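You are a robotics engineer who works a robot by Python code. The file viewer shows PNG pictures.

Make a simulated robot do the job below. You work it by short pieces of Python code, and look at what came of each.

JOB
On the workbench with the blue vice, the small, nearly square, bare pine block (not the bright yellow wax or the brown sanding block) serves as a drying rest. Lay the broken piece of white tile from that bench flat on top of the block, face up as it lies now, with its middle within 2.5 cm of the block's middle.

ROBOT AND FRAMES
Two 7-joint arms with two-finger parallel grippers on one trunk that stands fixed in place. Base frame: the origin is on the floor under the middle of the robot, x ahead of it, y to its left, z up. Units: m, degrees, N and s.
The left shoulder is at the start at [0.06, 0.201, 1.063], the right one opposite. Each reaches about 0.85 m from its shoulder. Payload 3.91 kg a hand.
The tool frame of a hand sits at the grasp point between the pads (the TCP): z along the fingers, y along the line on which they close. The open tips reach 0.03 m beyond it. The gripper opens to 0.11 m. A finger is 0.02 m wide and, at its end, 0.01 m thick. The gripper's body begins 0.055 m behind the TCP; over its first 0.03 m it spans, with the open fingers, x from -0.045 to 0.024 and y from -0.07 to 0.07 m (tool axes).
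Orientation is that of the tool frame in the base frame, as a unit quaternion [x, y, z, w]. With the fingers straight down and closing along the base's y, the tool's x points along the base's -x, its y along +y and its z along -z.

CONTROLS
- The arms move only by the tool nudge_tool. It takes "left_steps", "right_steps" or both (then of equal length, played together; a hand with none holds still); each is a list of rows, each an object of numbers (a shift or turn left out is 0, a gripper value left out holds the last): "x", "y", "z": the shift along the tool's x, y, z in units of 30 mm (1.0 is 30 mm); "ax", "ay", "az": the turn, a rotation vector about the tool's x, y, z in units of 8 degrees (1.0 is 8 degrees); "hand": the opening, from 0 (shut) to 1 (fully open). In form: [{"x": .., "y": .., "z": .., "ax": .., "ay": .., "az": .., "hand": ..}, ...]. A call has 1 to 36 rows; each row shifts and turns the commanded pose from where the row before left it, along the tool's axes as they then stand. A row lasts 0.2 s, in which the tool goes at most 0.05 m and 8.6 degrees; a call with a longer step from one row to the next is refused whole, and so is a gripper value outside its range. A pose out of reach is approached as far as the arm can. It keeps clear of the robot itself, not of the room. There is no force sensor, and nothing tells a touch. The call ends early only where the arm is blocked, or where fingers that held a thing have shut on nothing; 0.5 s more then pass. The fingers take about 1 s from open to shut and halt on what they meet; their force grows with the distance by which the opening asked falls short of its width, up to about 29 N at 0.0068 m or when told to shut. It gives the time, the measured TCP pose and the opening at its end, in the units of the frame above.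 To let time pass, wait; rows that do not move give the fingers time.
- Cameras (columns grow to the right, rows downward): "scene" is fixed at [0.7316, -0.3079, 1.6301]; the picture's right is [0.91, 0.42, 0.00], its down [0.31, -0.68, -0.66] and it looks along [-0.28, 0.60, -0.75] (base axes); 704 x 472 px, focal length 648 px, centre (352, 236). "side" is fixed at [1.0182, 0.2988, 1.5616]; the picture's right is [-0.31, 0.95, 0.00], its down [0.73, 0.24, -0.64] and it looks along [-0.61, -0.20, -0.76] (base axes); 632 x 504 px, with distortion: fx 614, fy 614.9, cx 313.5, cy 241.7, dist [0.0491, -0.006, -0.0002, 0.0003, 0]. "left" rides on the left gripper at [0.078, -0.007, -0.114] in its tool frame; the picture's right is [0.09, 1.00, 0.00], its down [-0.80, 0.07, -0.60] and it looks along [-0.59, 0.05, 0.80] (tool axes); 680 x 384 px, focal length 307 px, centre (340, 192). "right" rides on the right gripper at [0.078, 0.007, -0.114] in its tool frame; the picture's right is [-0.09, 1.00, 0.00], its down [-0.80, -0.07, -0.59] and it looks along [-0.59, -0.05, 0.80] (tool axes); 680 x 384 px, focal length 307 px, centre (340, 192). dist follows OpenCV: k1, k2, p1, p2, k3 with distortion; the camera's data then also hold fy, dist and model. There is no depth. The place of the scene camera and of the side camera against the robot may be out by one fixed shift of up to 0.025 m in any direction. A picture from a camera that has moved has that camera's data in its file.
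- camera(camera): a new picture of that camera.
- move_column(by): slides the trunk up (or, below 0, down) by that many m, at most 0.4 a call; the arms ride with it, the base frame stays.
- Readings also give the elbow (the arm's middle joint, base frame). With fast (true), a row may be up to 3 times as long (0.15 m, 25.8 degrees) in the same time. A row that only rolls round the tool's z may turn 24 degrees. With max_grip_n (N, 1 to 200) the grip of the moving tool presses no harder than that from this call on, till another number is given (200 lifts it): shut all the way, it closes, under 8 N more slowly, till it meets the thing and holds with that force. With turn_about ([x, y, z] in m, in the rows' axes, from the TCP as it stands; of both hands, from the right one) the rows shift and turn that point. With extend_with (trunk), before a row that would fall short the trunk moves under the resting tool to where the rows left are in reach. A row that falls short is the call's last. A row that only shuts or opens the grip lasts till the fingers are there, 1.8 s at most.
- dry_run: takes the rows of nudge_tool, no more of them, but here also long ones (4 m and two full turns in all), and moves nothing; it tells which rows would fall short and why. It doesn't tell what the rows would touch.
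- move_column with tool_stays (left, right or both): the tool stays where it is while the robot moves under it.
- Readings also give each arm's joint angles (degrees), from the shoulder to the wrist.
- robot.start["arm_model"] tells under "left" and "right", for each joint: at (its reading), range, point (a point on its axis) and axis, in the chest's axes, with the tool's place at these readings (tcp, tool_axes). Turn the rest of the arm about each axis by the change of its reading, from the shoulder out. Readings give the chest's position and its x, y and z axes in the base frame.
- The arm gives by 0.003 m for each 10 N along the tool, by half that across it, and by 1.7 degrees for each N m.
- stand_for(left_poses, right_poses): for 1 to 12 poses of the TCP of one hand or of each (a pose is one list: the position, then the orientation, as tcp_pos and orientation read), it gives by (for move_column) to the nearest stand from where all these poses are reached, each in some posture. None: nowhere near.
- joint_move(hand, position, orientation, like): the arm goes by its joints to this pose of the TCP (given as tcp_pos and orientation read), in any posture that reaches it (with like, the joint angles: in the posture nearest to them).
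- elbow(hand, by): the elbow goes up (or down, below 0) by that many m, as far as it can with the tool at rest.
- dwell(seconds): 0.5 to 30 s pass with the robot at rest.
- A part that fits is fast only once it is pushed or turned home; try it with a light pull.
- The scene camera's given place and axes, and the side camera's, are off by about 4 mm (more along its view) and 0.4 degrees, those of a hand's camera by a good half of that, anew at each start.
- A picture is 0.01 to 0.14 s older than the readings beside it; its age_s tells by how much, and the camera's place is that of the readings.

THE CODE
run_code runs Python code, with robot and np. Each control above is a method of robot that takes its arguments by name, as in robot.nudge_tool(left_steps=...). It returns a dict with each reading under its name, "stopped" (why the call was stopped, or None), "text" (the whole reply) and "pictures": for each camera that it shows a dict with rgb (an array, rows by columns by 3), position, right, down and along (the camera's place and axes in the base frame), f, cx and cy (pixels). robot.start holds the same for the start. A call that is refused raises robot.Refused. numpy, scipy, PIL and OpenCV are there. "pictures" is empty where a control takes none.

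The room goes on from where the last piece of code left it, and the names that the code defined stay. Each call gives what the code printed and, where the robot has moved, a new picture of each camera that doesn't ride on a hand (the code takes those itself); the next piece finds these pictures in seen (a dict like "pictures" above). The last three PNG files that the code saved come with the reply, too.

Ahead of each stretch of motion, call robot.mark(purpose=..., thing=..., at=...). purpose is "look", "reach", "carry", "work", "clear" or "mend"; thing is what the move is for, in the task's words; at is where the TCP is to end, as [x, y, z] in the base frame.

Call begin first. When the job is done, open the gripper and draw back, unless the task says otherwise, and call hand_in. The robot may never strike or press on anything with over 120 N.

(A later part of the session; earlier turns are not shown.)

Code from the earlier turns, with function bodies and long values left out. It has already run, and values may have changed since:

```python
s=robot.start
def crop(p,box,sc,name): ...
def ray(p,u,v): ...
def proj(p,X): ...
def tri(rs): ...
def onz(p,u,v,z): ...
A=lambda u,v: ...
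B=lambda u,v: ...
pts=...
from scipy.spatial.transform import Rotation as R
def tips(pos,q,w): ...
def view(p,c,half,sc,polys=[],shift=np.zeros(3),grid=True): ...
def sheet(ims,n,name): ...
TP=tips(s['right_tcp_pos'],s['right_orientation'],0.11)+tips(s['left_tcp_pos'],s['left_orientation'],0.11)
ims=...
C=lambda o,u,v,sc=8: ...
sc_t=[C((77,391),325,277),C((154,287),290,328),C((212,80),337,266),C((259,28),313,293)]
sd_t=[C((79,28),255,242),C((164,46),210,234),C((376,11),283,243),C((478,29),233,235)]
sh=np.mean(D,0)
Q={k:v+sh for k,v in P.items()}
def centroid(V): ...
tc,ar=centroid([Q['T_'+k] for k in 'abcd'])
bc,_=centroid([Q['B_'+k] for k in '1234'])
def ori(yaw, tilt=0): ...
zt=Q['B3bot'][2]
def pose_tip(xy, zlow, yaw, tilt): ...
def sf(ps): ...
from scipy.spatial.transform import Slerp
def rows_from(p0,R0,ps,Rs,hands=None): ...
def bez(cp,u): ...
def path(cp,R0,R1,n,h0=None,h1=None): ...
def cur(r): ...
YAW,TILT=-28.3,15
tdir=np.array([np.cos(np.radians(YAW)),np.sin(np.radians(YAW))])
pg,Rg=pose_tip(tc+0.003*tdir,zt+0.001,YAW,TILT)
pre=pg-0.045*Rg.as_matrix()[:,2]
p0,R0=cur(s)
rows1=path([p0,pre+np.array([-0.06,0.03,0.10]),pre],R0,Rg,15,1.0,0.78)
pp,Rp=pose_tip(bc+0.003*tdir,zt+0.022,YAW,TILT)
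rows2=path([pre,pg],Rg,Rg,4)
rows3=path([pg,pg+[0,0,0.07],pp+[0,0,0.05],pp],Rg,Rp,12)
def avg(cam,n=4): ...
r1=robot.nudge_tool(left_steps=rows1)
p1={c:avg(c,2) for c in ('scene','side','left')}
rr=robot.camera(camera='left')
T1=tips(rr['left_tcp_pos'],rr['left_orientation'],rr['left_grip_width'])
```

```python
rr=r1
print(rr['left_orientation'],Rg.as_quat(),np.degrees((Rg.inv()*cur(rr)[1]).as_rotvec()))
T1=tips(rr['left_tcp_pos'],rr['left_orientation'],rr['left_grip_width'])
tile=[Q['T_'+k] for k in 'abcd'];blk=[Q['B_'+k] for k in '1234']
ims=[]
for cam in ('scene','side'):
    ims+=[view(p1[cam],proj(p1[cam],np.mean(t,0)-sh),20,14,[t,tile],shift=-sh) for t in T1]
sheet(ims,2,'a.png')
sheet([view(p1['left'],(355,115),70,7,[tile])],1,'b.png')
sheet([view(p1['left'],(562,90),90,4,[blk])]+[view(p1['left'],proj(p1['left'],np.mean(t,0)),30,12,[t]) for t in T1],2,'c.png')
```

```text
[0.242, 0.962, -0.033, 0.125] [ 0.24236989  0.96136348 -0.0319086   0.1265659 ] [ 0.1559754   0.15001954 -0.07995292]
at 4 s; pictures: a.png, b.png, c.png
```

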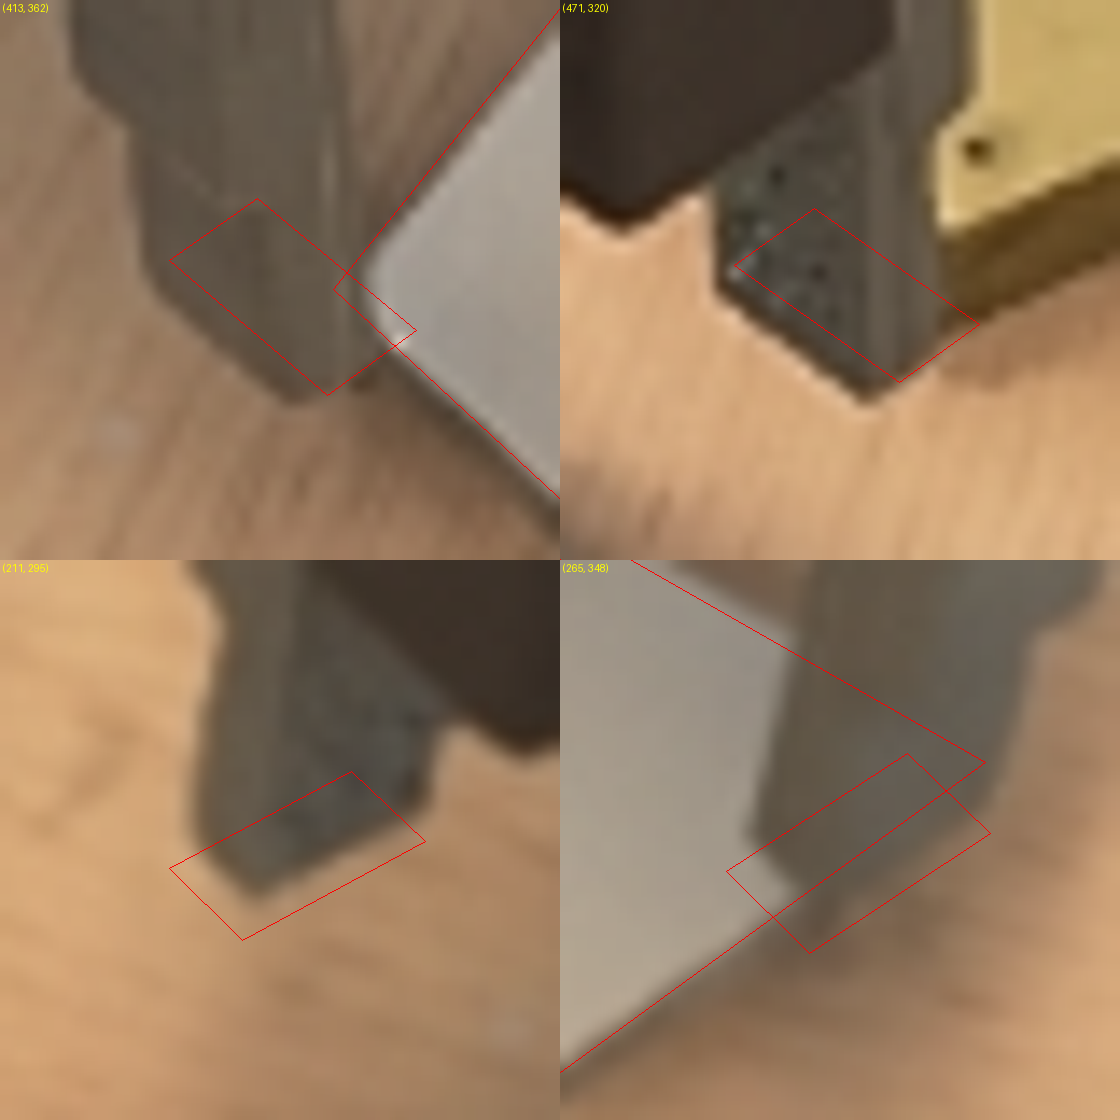

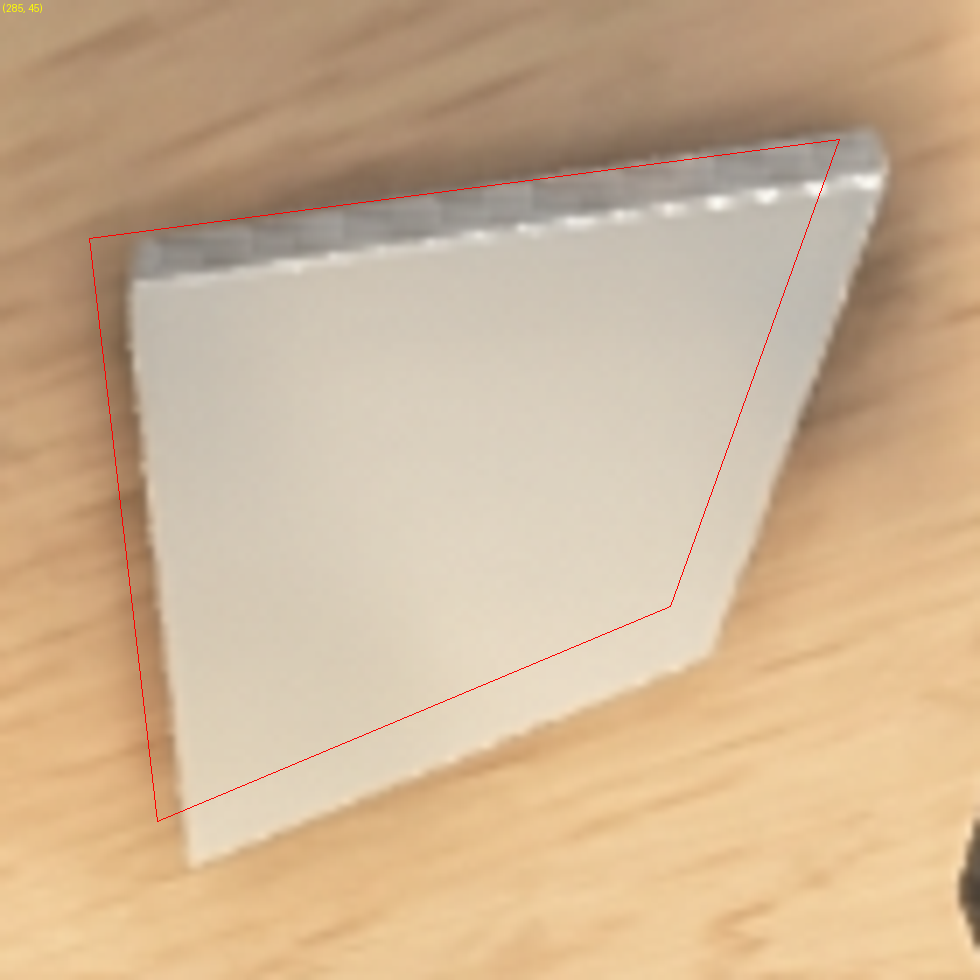

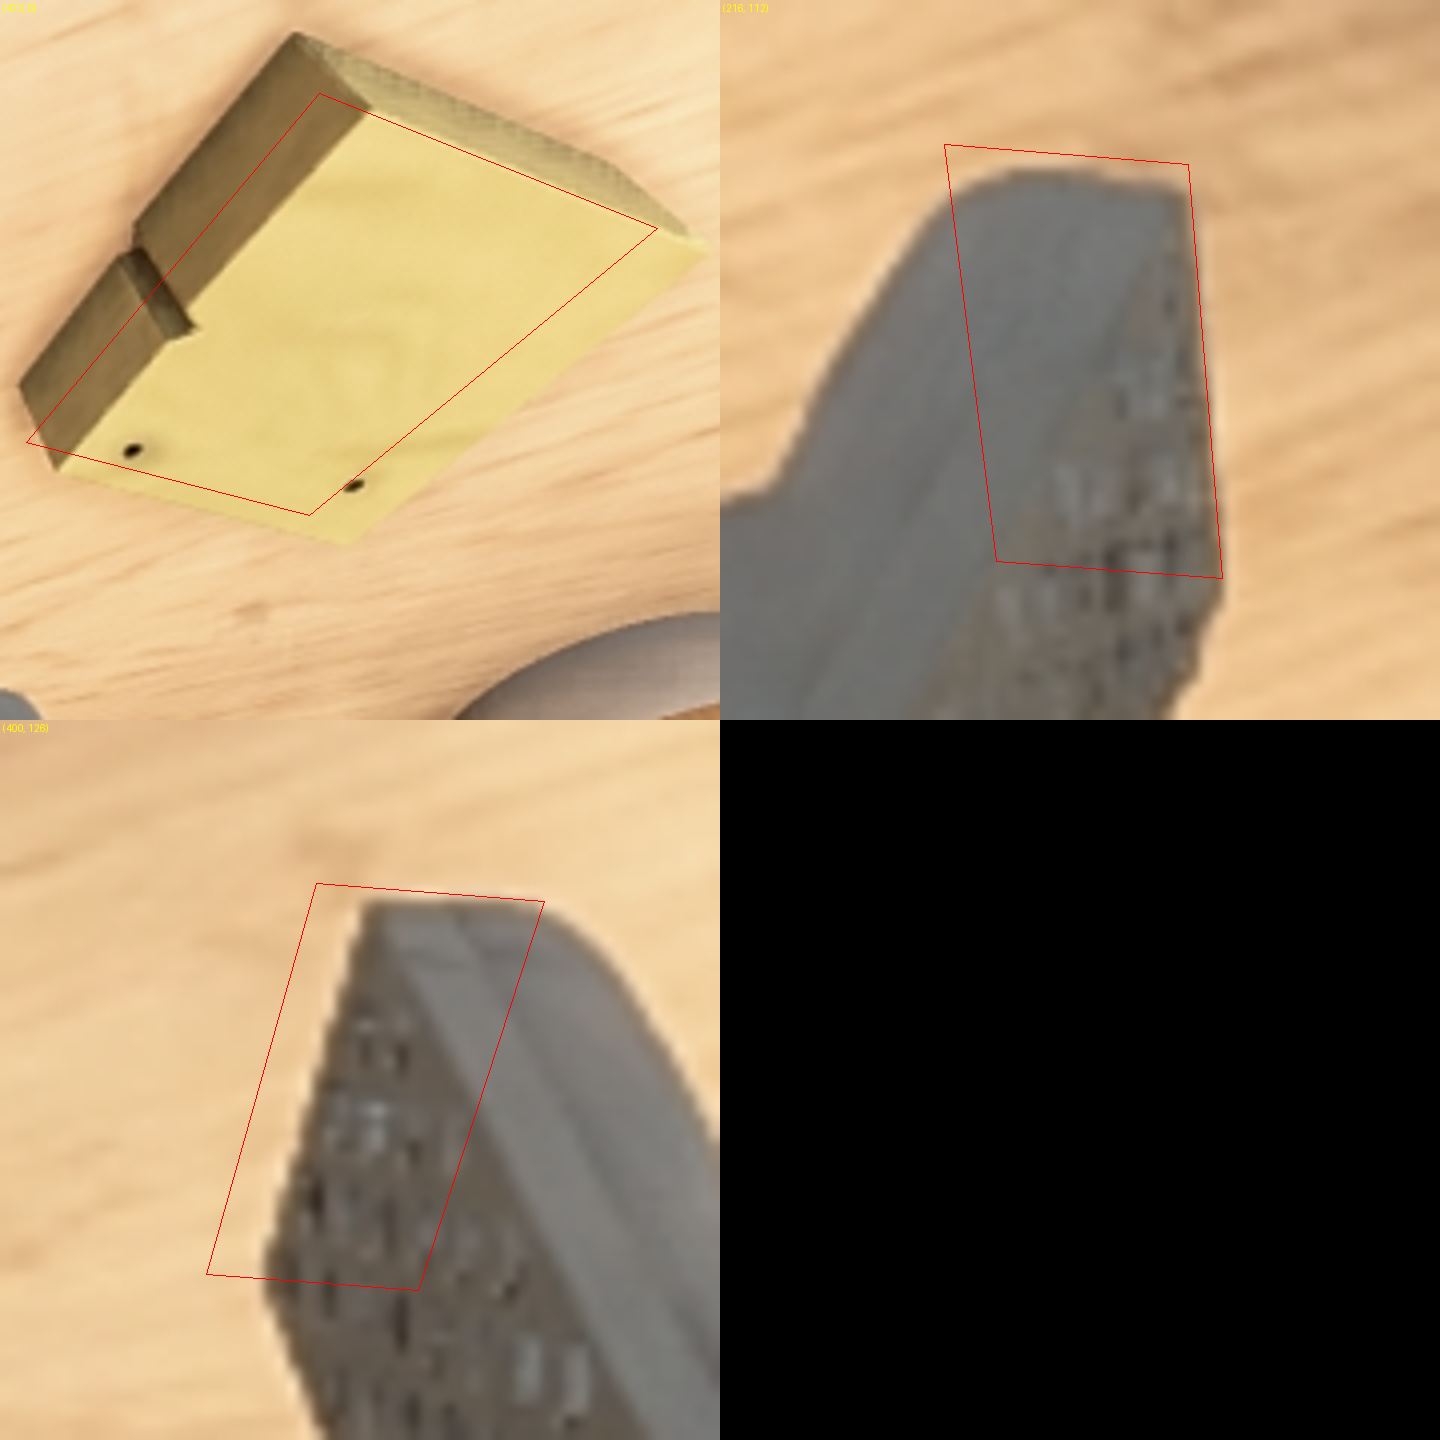

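```python
from scipy.optimize import least_squares
L7=lambda u,v:C((285,45),u,v,7); L4=lambda u,v:C((472,0),u,v,4)
obs=[]
for k,(a,b) in pts.items():
    obs+=[('scene',k,a),('side',k,b)]
for k,uv in {'T_a':L7(129,283),'T_b':L7(889,176),'T_c':L7(713,653),'T_d':L7(190,869),'Tabot':L7(137,238),'Tbbot':L7(877,128),
 'B_1':L4(373,107),'B_2':L4(712,250),'B_3':L4(348,546),'B_4':L4(57,471),'h1':L4(133,451),'h2':L4(353,485),'B4bot':L4(17,385),'B1bot':L4(296,31)}.items(): obs.append(('left',k,uv))
obs+=[('scene','F1f',C((471,320),308,405,14)),('scene','F1n',C((471,320),152,292,14)),
('side','F0f',C((211,295),255,342,14)),('side','F0n',C((211,295),428,248,14)),('side','F1f',C((265,348),185,275,14)),
('left','F0n',C((216,112),467,190,12)),('left','F0f',C((216,112),504,590,12)),('left','F1n',C((400,126),365,182,12)),('left','F1f',C((400,126),260,560,12))]
names=['T_a','T_b','T_c','T_d','B_1','B_2','B_3','B_4','h1','h2']
pc,Rc=cur(r1)
def adj(p,v):
    q=dict(p);Rr=R.from_rotvec(v[3:6]);q['position']=p['position']+v[:3]
    for a in ('right','down','along'): q[a]=Rr.apply(p[a])
    return q
def unpack(x):
    cams={c:adj(p1[c],x[6*i:6*i+6]) for i,c in enumerate(('scene','side','left'))}
    zT,zB,z0,hw=x[18:22];X={}
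    for i,n in enumerate(names): X[n]=np.array([*x[22+2*i:24+2*i],zT if n[0]=='T' else zB])
    for n,m in (('Tabot','T_a'),('Tbbot','T_b'),('B1bot','B_1'),('B3bot','B_3'),('B4bot','B_4')): X[n]=np.array([*X[m][:2],z0])
    for f,sy in (('0',-1),('1',1)):
        for e,sx in (('f',-1),('n',1)): X['F'+f+e]=pc+Rc.apply([sx*0.01,sy*hw,0.03])
    return cams,X
def res(x):
    cams,X=unpack(x);r=[]
    for c,k,uv in obs: r+=list((proj(cams[c],X[k])-uv)/0.5)
    r+=list((x[0:3]-x[6:9])/0.006)+list((x[0:3]+x[6:9])/2/0.02)+list(x[3:6]/0.007)+list(x[9:12]/0.007)+list(x[12:15]/0.0025)+list(x[15:18]/0.004)
    for t,a,b in zip(TP,sc_t,sd_t): r+=list((proj(cams['scene'],t[0])-a)/2.5)+list((proj(cams['side'],t[0])-b)/2.5)
    return np.array(r)
x0=np.r_[sh,0,0,0,sh,0,0,0,np.zeros(6),0.885,0.898,0.878,0.044,np.concatenate([Q[n][:2] for n in names])]
sol=least_squares(res,x0,x_scale=0.001);x=sol.x
sd=np.sqrt(np.diag(np.linalg.inv(sol.jac.T@sol.jac)))
print(x[:18].reshape(3,6).round(4),x[18:22].round(4),sd[18:24].round(4),np.sqrt(np.mean(sol.fun**2)))
cams,X=unpack(x)
for n in X: print(n,X[n].round(4))
tc2,_=centroid([X['T_'+k] for k in 'abcd']);bc2,_=centroid([X['B_'+k] for k in '1234']);print(tc2,bc2)
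ang=lambda a,b:np.degrees(np.arctan2(*(X[b]-X[a])[[1,0]]))
print(ang('T_a','T_d'),ang('T_b','T_c'))
ndir=np.array([-tdir[1],tdir[0]])
for k in 'abcd': print(k,((X['T_'+k][:2]-tc2)@tdir).round(4),((X['T_'+k][:2]-tc2)@ndir).round(4))
```

```text
[[ 0.0044  0.0035 -0.0036  0.0011 -0.0018  0.005 ]
 [ 0.0042  0.0044 -0.0056  0.0032 -0.0034 -0.    ]
 [ 0.0004 -0.0012 -0.0018  0.0018 -0.0006 -0.004 ]] [0.8874 0.9013 0.8803 0.0443] [0.0004 0.0004 0.0005 0.0002 0.0003 0.0003] 0.5218005869211552
T_a [0.6635 0.1104 0.8874]
T_b [0.6781 0.1694 0.8874]
T_c [0.7196 0.1427 0.8874]
T_d [0.7271 0.0828 0.8874]
B_1 [0.6757 0.2358 0.9013]
B_2 [0.7097 0.2744 0.9013]
B_3 [0.7449 0.2399 0.9013]
B_4 [0.7144 0.2014 0.9013]
h1 [0.7143 0.2111 0.9013]
h2 [0.7324 0.2394 0.9013]
Tabot [0.6635 0.1104 0.8803]
Tbbot [0.6781 0.1694 0.8803]
B1bot [0.6757 0.2358 0.8803]
B3bot [0.7449 0.2399 0.8803]
B4bot [0.7144 0.2014 0.8803]
F0f [0.6721 0.0828 0.9301]
F0n [0.655  0.0919 0.925 ]
F1f [0.714  0.1608 0.9298]
F1n [0.697  0.17   0.9247]
[0.69623515 0.12467221] [0.71085922 0.23782092]
-23.475034123188806 -32.72685777007328
a -0.022 -0.0281
b -0.0371 0.0308
c 0.012 0.027
d 0.047 -0.0223
at 4 s; pictures: none, as the robot has not moved
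```

```python
z0=x[20];zB=x[19]
pg,Rg=pose_tip(tc2+0.003*tdir+0.0008*ndir,z0+0.0012,YAW,TILT)
print(pg,pg-pc)
robot.mark(purpose='reach',thing='broken piece of white tile',at=[float(v) for v in pg])
r2=robot.nudge_tool(left_steps=path([pc,pg+[-0.002,0.001,0.018],pg],Rc,Rc,6))
print(r2['text'])
p2={c:avg(c,2) for c in ('scene','side','left')}
def cal(p): return {c:adj(p[c],x[6*i:6*i+6]) for i,c in enumerate(('scene','side','left'))}
c2=cal(p2)
tile=[X['T_'+k] for k in 'abcd'];blk=[X['B_'+k] for k in '1234']
T2=tips(r2['left_tcp_pos'],r2['left_orientation'],r2['left_grip_width']+0.0013)
sheet([view(c2[c],proj(c2[c],[*tc2,z0]),60,6,T2) for c in ('scene','side')],2,'a.png')
sheet([view(c2['left'],(340,150),140,4,T2+[tile])],1,'b.png')
```

```text
[0.69241933 0.12763541 0.91309949] [ 0.01461933 -0.00246459 -0.04330051]
t: 5.7
left_tcp_pos: [0.6929, 0.1292, 0.9128]
left_orientation: [0.242, 0.962, -0.032, 0.125]
left_grip_width: 0.0873
left_joint angles: [-3.1, 63.2, 7.2, 50.3, -24.3, 56.7, -13.3]
left_elbow: [0.3621, 0.2369, 1.2121]
right_tcp_pos: [0.434, -0.1063, 1.1223]
right_orientation: [0.0, 1.0, 0.0, -0.001]
right_grip_width: 0.1101
right_joint angles: [-22.9, 20.2, 4.0, 88.8, -19.5, 81.0, 31.6]
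right_elbow: [0.1678, -0.2678, 1.377]
left joints allow a turn about the tool's z of: [170.0, -210.0]
trunk travel left (down, up): [-0.507, 0.083]
chest position: [0.0028, -0.0004, 1.0637]
chest axes: [[1.0, 0.0, -0.0025], [0.0, 1.0, 0.0], [0.0025, 0.0, 1.0]]
at 6 s; pictures: scene, side, a.png, b.png
```

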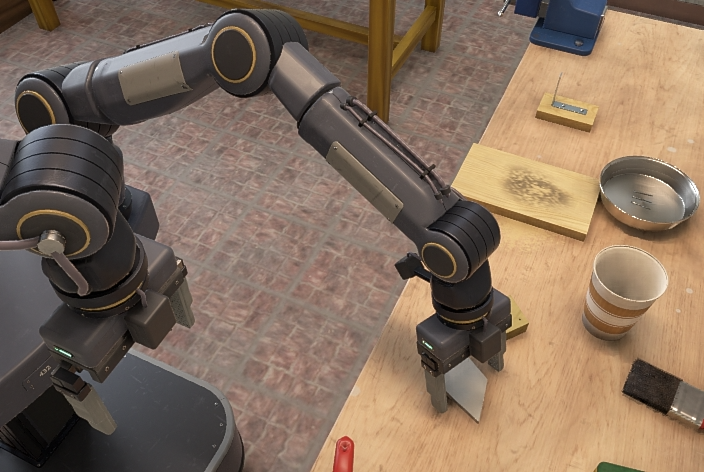

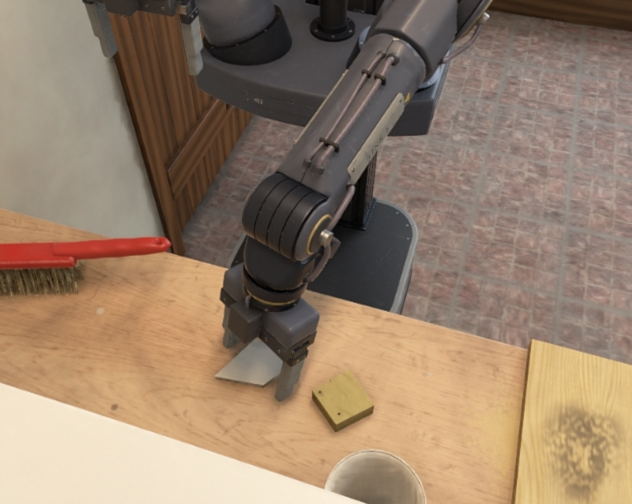

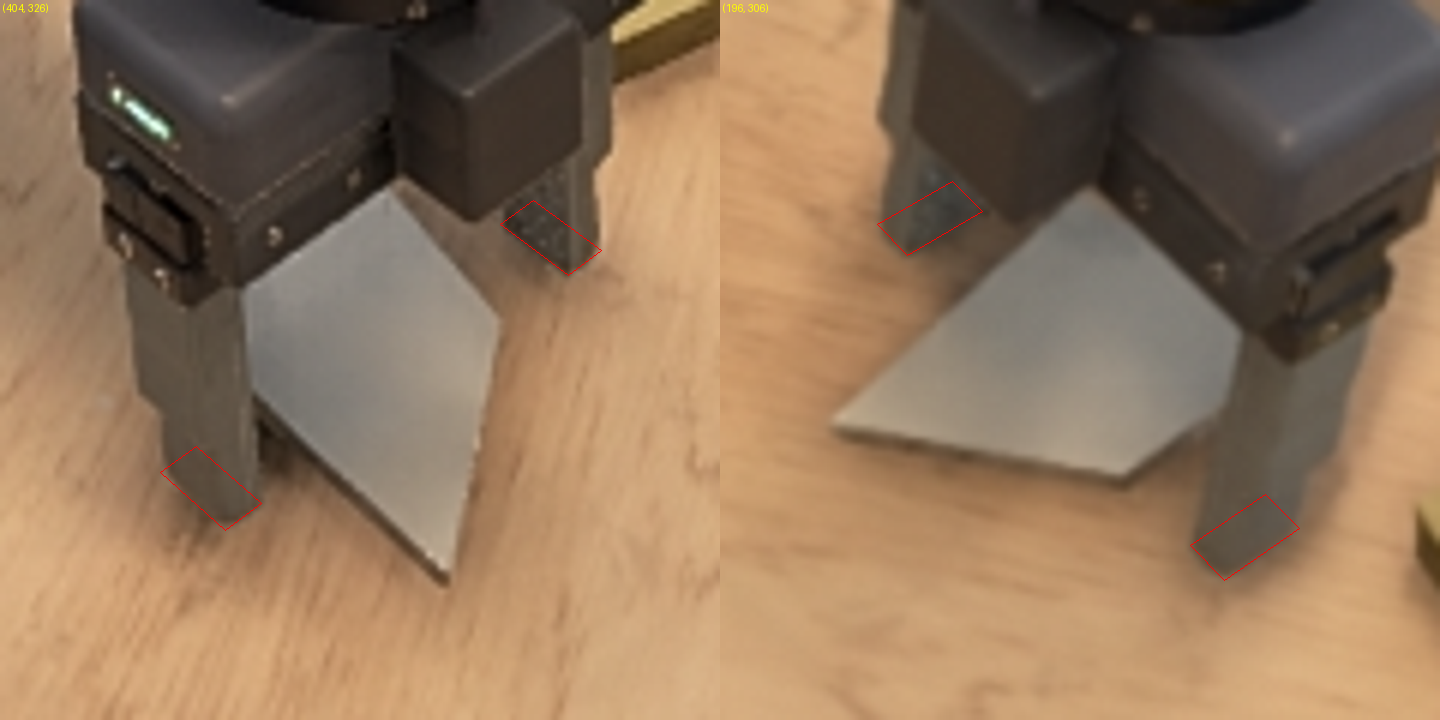

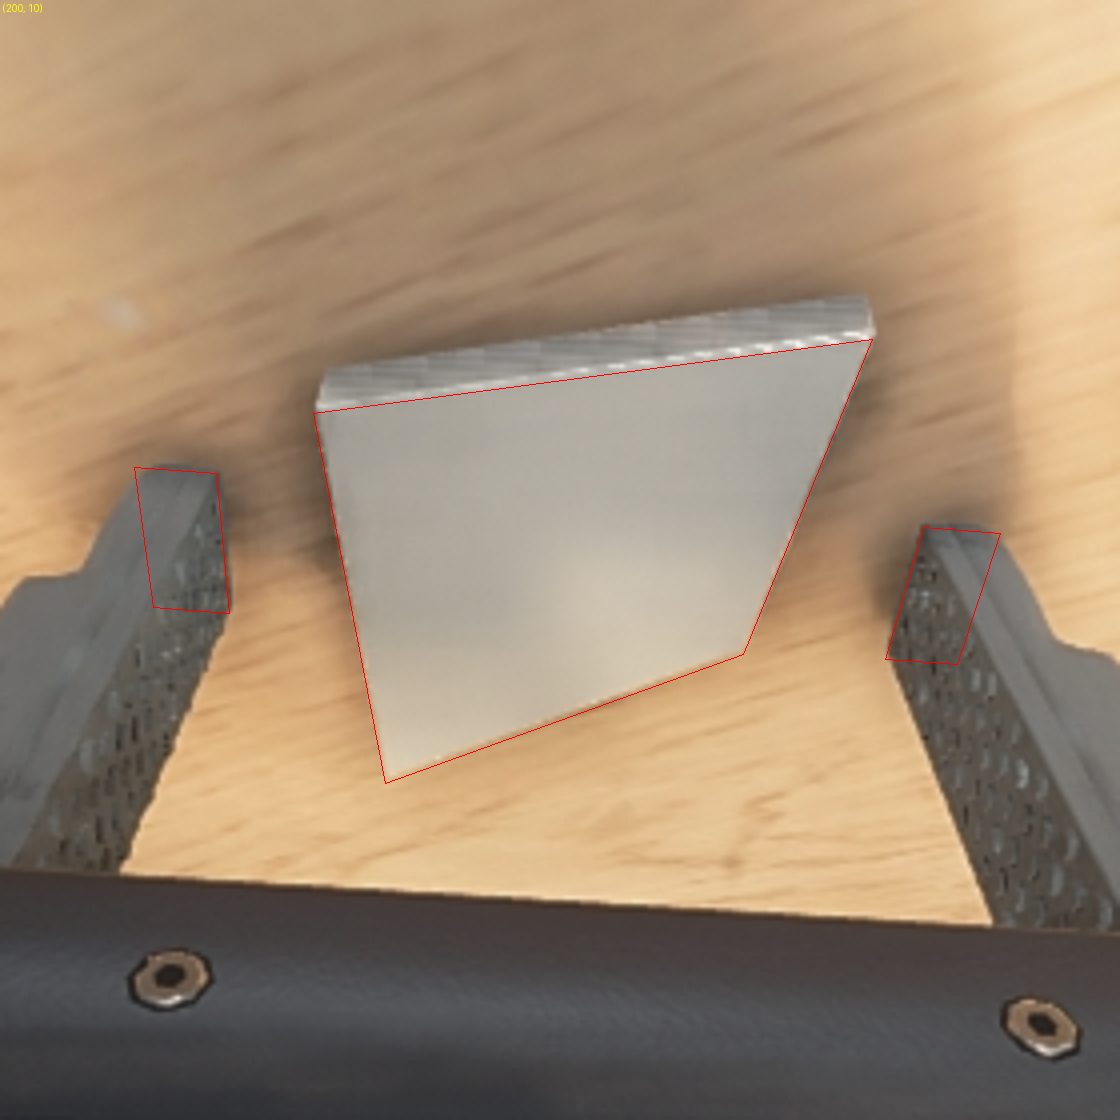

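```python
r3=robot.nudge_tool(left_steps=[{'hand':0}],max_grip_n=20)
print(r3['text'])
p3={c:avg(c,1) for c in ('scene','side','left')};c3=cal(p3)
sheet([view(c3[c],proj(c3[c],[*tc2,z0]),60,6,[tile]) for c in ('scene','side')],2,'a.png')
sheet([view(c3['left'],(340,150),140,4,[tile])],1,'b.png')
```

```text
t: 7.3
left_tcp_pos: [0.6927, 0.1291, 0.9133]
left_orientation: [0.243, 0.961, -0.031, 0.125]
left_grip_width: 0.0545
left_joint angles: [-3.2, 63.2, 7.1, 50.3, -24.4, 56.7, -13.2]
left_elbow: [0.3621, 0.2369, 1.2121]
right_tcp_pos: [0.434, -0.1063, 1.1223]
right_orientation: [0.0, 1.0, 0.0, -0.001]
right_grip_width: 0.1101
right_joint angles: [-22.9, 20.2, 4.0, 88.8, -19.5, 81.0, 31.6]
right_elbow: [0.1678, -0.2678, 1.377]
left joints allow a turn about the tool's z of: [170.0, -210.0]
trunk travel left (down, up): [-0.507, 0.083]
chest position: [0.0028, -0.0004, 1.0637]
chest axes: [[1.0, 0.0, -0.0025], [0.0, 1.0, 0.0], [0.0025, 0.0, 1.0]]
at 7 s; pictures: scene, side, a.png, b.png
```

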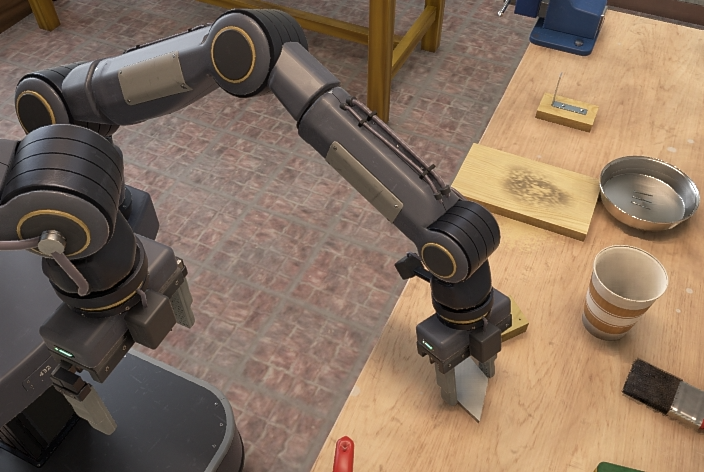

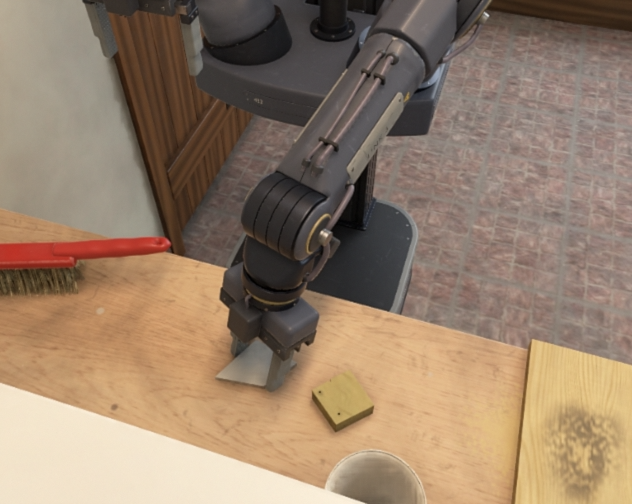

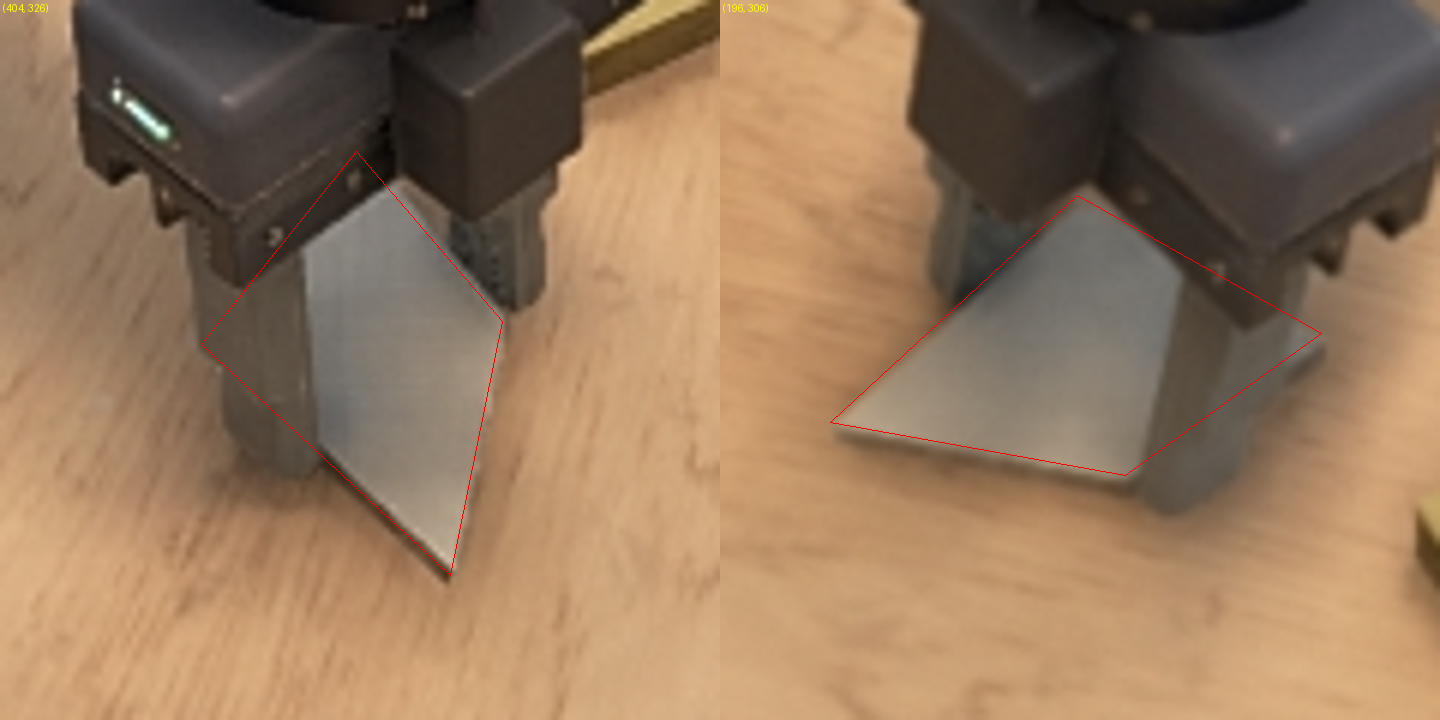

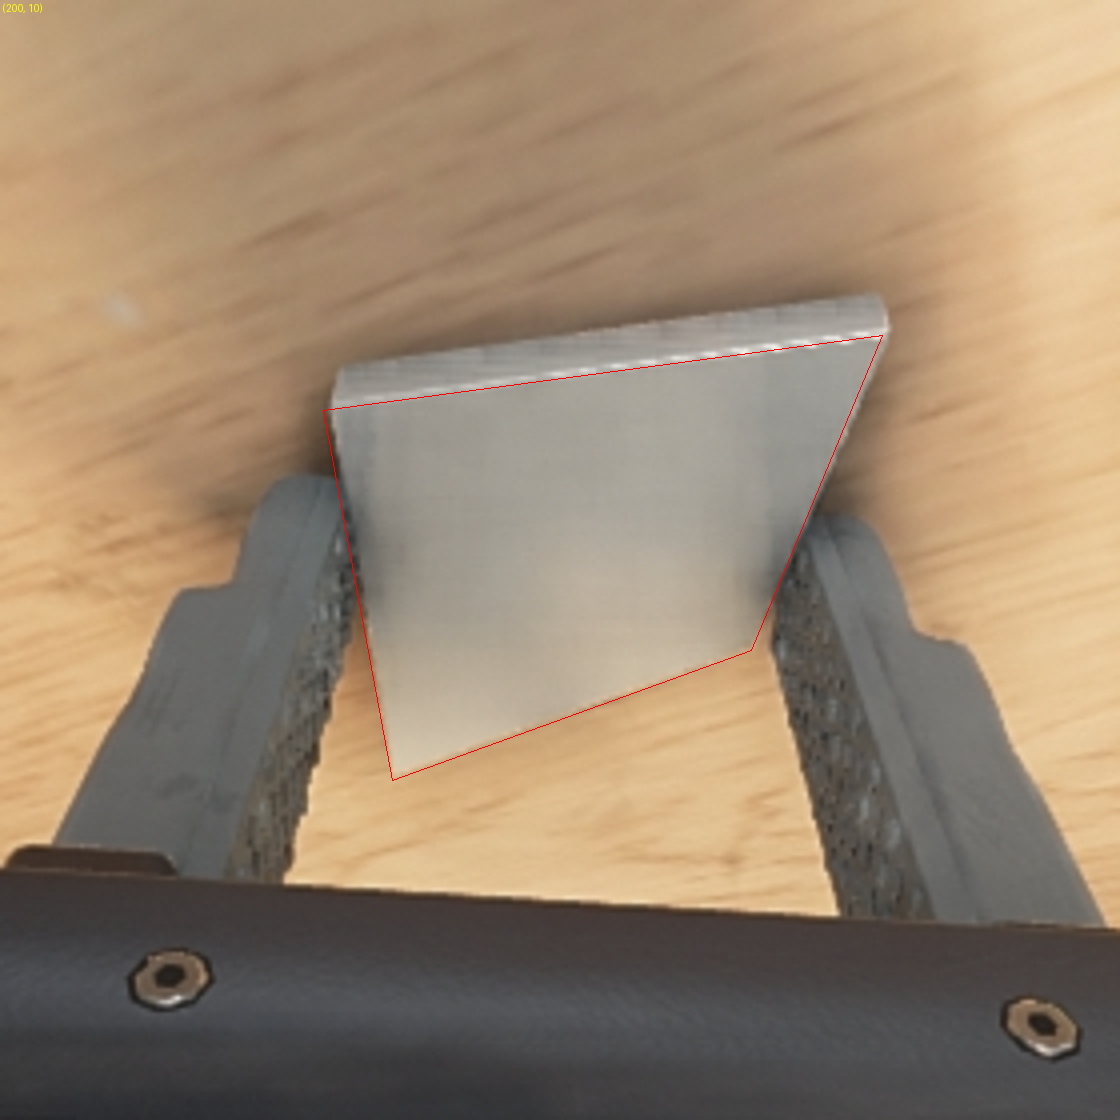

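```python
pc3,Rc3=cur(r3)
tc3=tc2+0.0008*ndir
pp=pc3+np.array([*(bc2-tc3),zB-z0])
rows=path([pc3,pc3+[0,0,0.065],pp+[0,0,0.05],pp+[0,0,0.012]],Rc3,Rc3,13)
d=robot.dry_run(left_steps=rows)['text'];print(pp,d)
assert 'every row' in d
robot.mark(purpose='carry',thing='broken piece of white tile onto the pine block',at=[float(v) for v in pp])
r4=robot.nudge_tool(left_steps=rows);print(r4['text'])
p4={c:avg(c,2) for c in ('scene','side','left')};c4=cal(p4)
pc4,Rc4=cur(r4)
tile4=[pc4+(Rc4*Rc3.inv()).apply(t+np.r_[0.0008*ndir,0]-pc3) for t in tile]
sheet([view(c4[c],proj(c4[c],[*bc2,zB]),60,6,[tile4,blk]) for c in ('scene','side')],2,'a.png')
sheet([view(c4['left'],(340,150),140,4,[tile4,blk])],1,'b.png')
```

```text
[0.7069448  0.24154433 0.93425102] every row is in reach
t: 10.2
left_tcp_pos: [0.7084, 0.2399, 0.9438]
left_orientation: [0.243, 0.961, -0.032, 0.125]
left_grip_width: 0.0545
left_joint angles: [6.0, 61.0, 8.7, 41.6, -21.7, 64.9, -26.3]
left_elbow: [0.3539, 0.2871, 1.2078]
right_tcp_pos: [0.4341, -0.1059, 1.1223]
right_orientation: [0.0, 1.0, 0.0, -0.001]
right_grip_width: 0.1101
right_joint angles: [-22.9, 20.2, 4.0, 88.8, -19.5, 81.0, 31.6]
right_elbow: [0.1678, -0.2678, 1.377]
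left joints allow a turn about the tool's z of: [150.0, -210.0]
trunk travel left (down, up): [-0.507, 0.083]
chest position: [0.0029, -0.0001, 1.0637]
chest axes: [[1.0, 0.0, -0.0025], [0.0, 1.0, -0.0003], [0.0025, 0.0003, 1.0]]
at 10 s; pictures: scene, side, a.png, b.png
```

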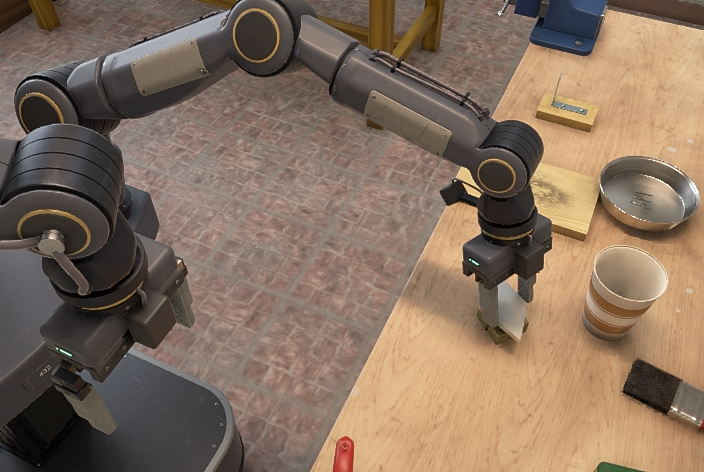

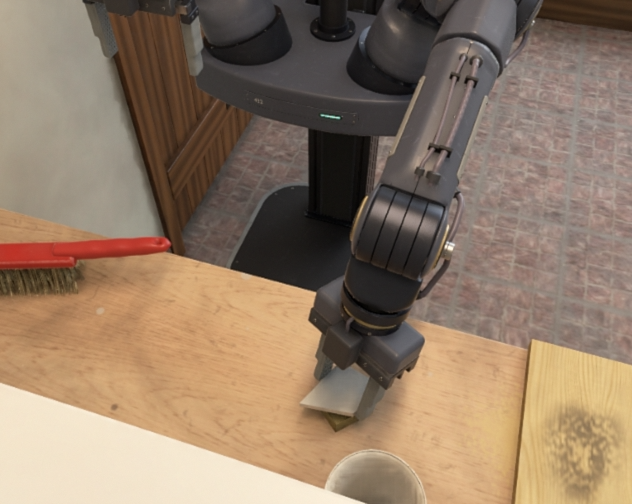

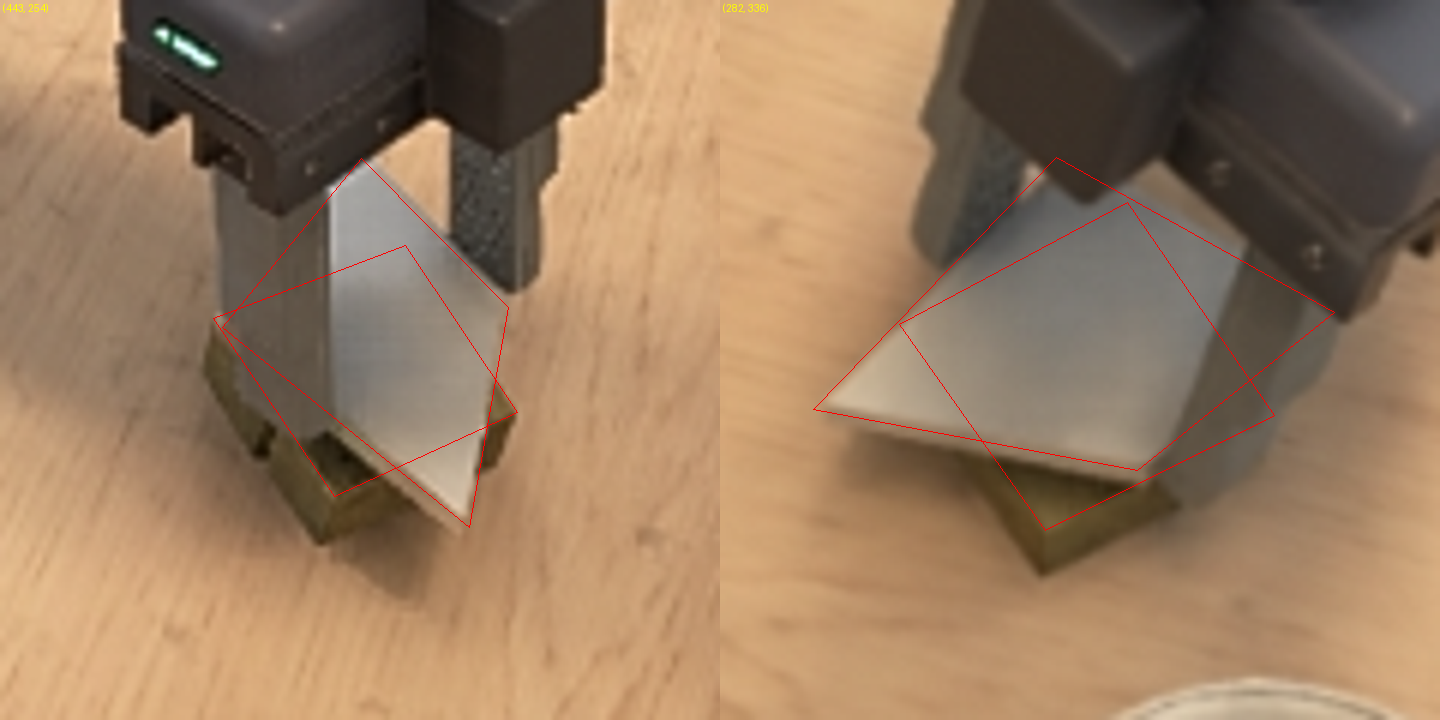

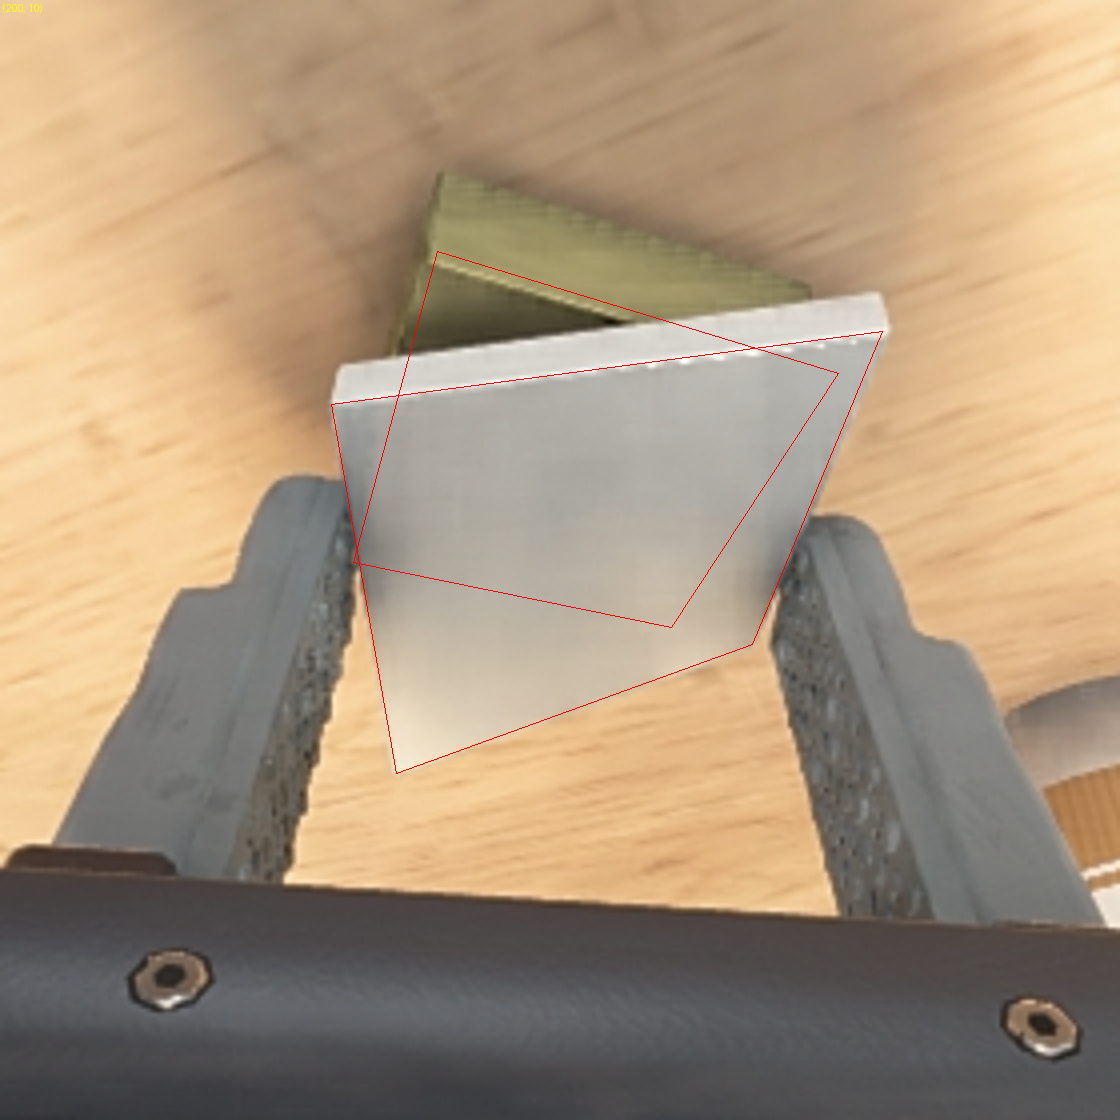

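```python
tgt=pp+[0.0005,-0.0005,-0.0005]
robot.mark(purpose='carry',thing='broken piece of white tile onto the pine block',at=[float(v) for v in tgt])
r5=robot.nudge_tool(left_steps=path([pc4,tgt],Rc4,Rc4,4));print(r5['text'])
p5={c:avg(c,2) for c in ('scene','side','left')};c5=cal(p5)
pc5,Rc5=cur(r5)
tile5=[pc5+(Rc5*Rc3.inv()).apply(t+np.r_[0.0008*ndir,0]-pc3) for t in tile];print(np.round(tile5,4),zB+0.0071)
sheet([view(c5[c],proj(c5[c],[*bc2,zB]),60,6,[tile5,blk]) for c in ('scene','side')],2,'a.png')
sheet([view(c5['left'],(340,150),140,4,[tile5,blk])],1,'b.png')
```

```text
t: 11.3
left_tcp_pos: [0.7071, 0.2397, 0.9349]
left_orientation: [0.243, 0.961, -0.031, 0.126]
left_grip_width: 0.0545
left_joint angles: [6.5, 61.2, 8.6, 42.9, -21.7, 63.3, -26.3]
left_elbow: [0.3518, 0.2885, 1.2059]
right_tcp_pos: [0.4339, -0.106, 1.1224]
right_orientation: [0.0, 1.0, 0.0, -0.001]
right_grip_width: 0.1101
right_joint angles: [-22.9, 20.2, 4.0, 88.8, -19.5, 81.0, 31.6]
right_elbow: [0.1678, -0.2678, 1.377]
left joints allow a turn about the tool's z of: [150.0, -210.0]
trunk travel left (down, up): [-0.507, 0.083]
chest position: [0.0027, -0.0002, 1.0637]
chest axes: [[1.0, 0.0, -0.0024], [0.0, 1.0, -0.0002], [0.0024, 0.0002, 1.0]]
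[[0.6784 0.2217 0.9089]
 [0.693  0.2807 0.9089]
 [0.7345 0.254  0.909 ]
 [0.7419 0.1941 0.9091]] 0.9083845438397106
at 11 s; pictures: scene, side, a.png, b.png
```

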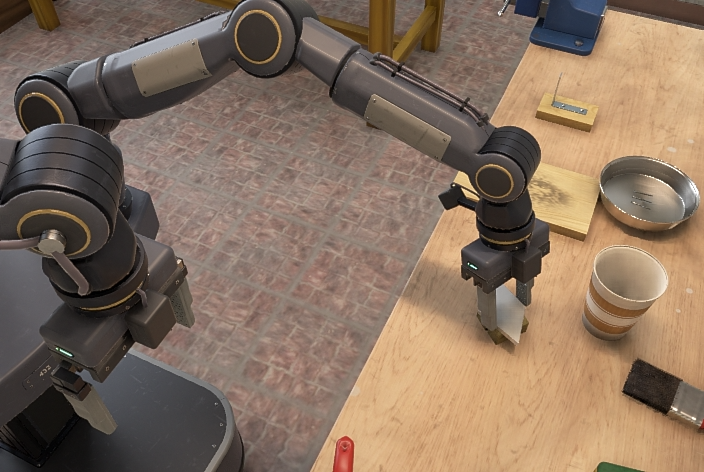

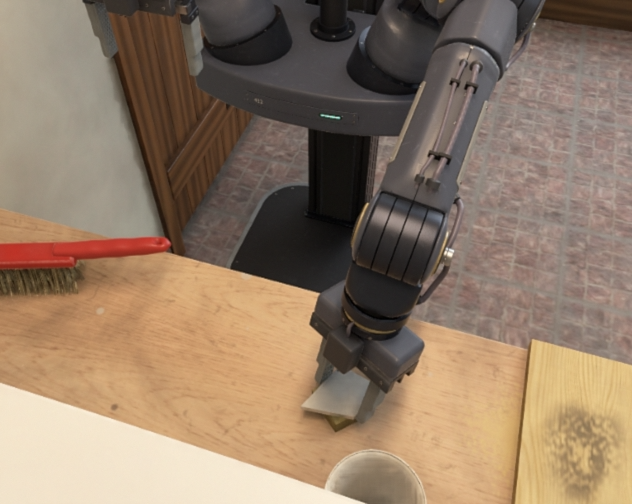

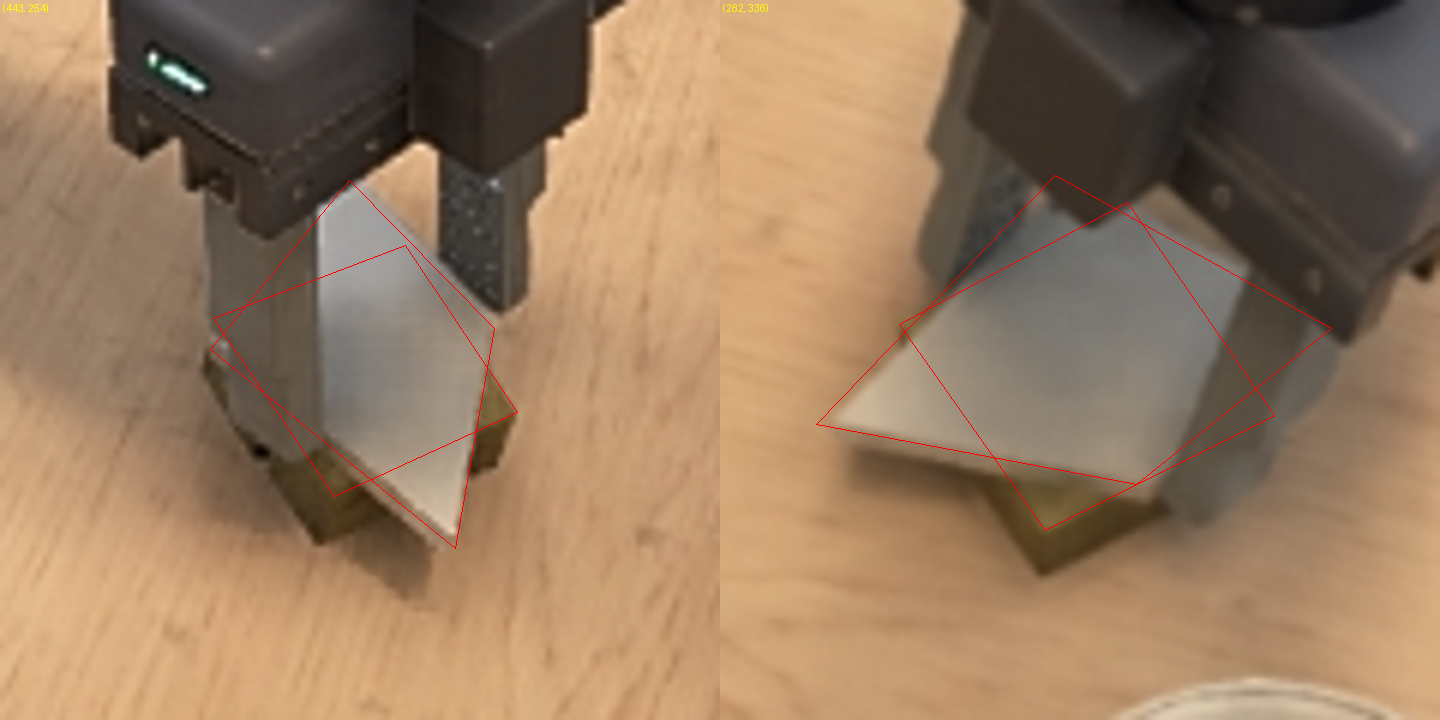

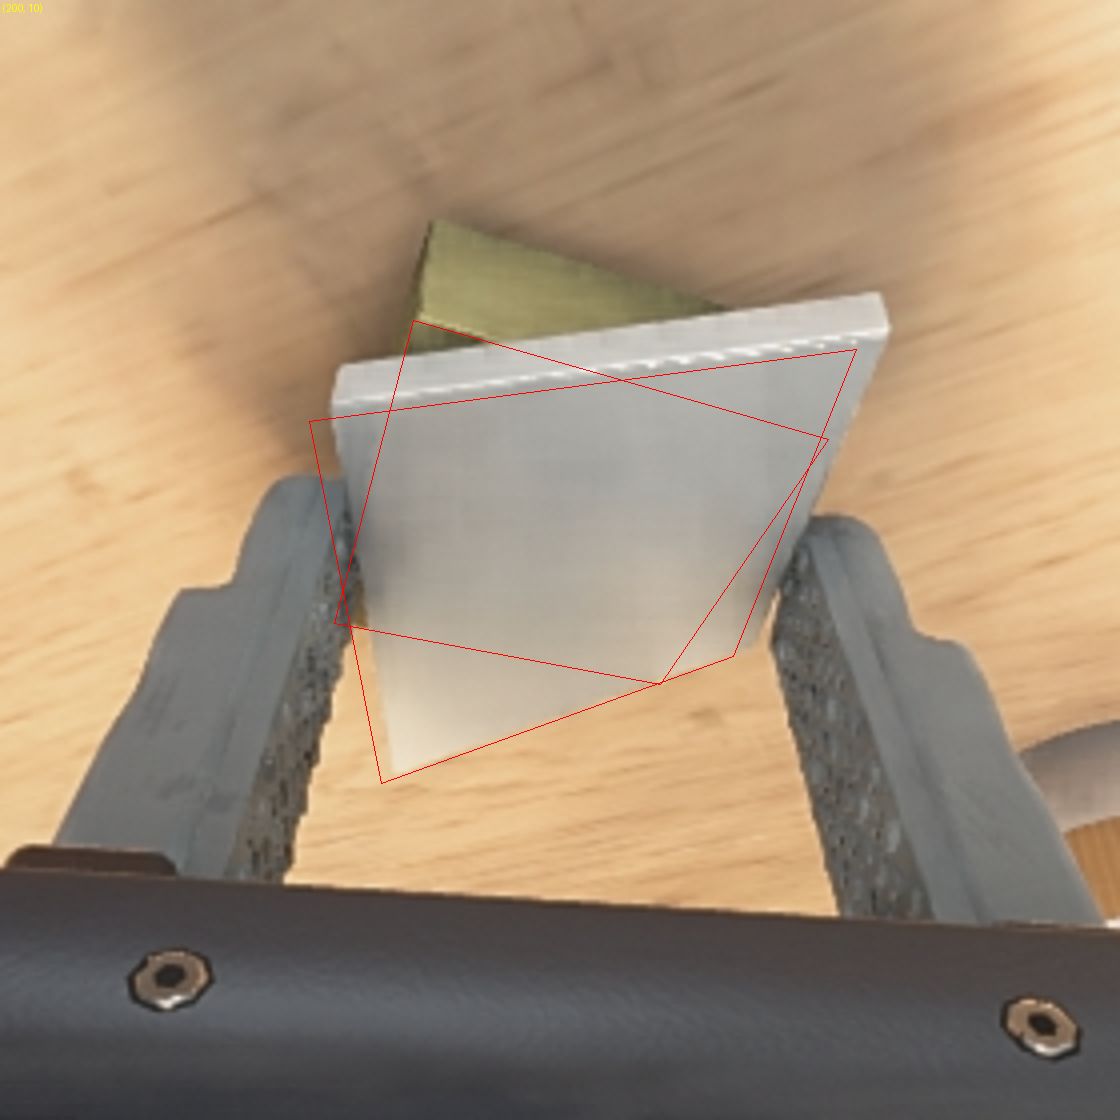

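```python
end=pc5+np.array([-0.09,0.02,0.13])
rows=[{'hand':0.8}]+path([pc5,pc5+[-0.012,0.006,0.08],end],Rc5,Rc5,9)
d=robot.dry_run(left_steps=rows)['text'];print(d)
assert 'every row' in d
robot.mark(purpose='clear',thing='broken piece of white tile on the pine block',at=[float(v) for v in end])
r6=robot.nudge_tool(left_steps=rows);print(r6['text'])
p6={c:avg(c,3) for c in ('scene','side','left')};c6=cal(p6)
sheet([view(c6[c],proj(c6[c],[*bc2,zB]),60,6,[blk]) for c in ('scene','side')],2,'a.png')
crop(p6['left'],(0,0,680,384),2,'b.png')
```

```text
every row is in reach
t: 14.4
left_tcp_pos: [0.6146, 0.2602, 1.0633]
left_orientation: [0.243, 0.961, -0.031, 0.126]
left_grip_width: 0.0878
left_joint angles: [7.5, 36.4, 11.6, 64.6, -21.4, 67.4, -23.4]
left_elbow: [0.2574, 0.3194, 1.3088]
right_tcp_pos: [0.434, -0.1059, 1.1218]
right_orientation: [0.0, 1.0, 0.0, -0.001]
right_grip_width: 0.1101
right_joint angles: [-22.9, 20.3, 4.0, 88.8, -19.5, 80.9, 31.5]
right_elbow: [0.1672, -0.2674, 1.3753]
left joints allow a turn about the tool's z of: [160.0, -230.0]
trunk travel left (down, up): [-0.507, 0.083]
chest position: [0.0024, 0.0, 1.064]
chest axes: [[1.0, 0.0, -0.0021], [0.0, 1.0, -0.0004], [0.0021, 0.0004, 1.0]]
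at 14 s; pictures: scene, side, a.png, b.png
```

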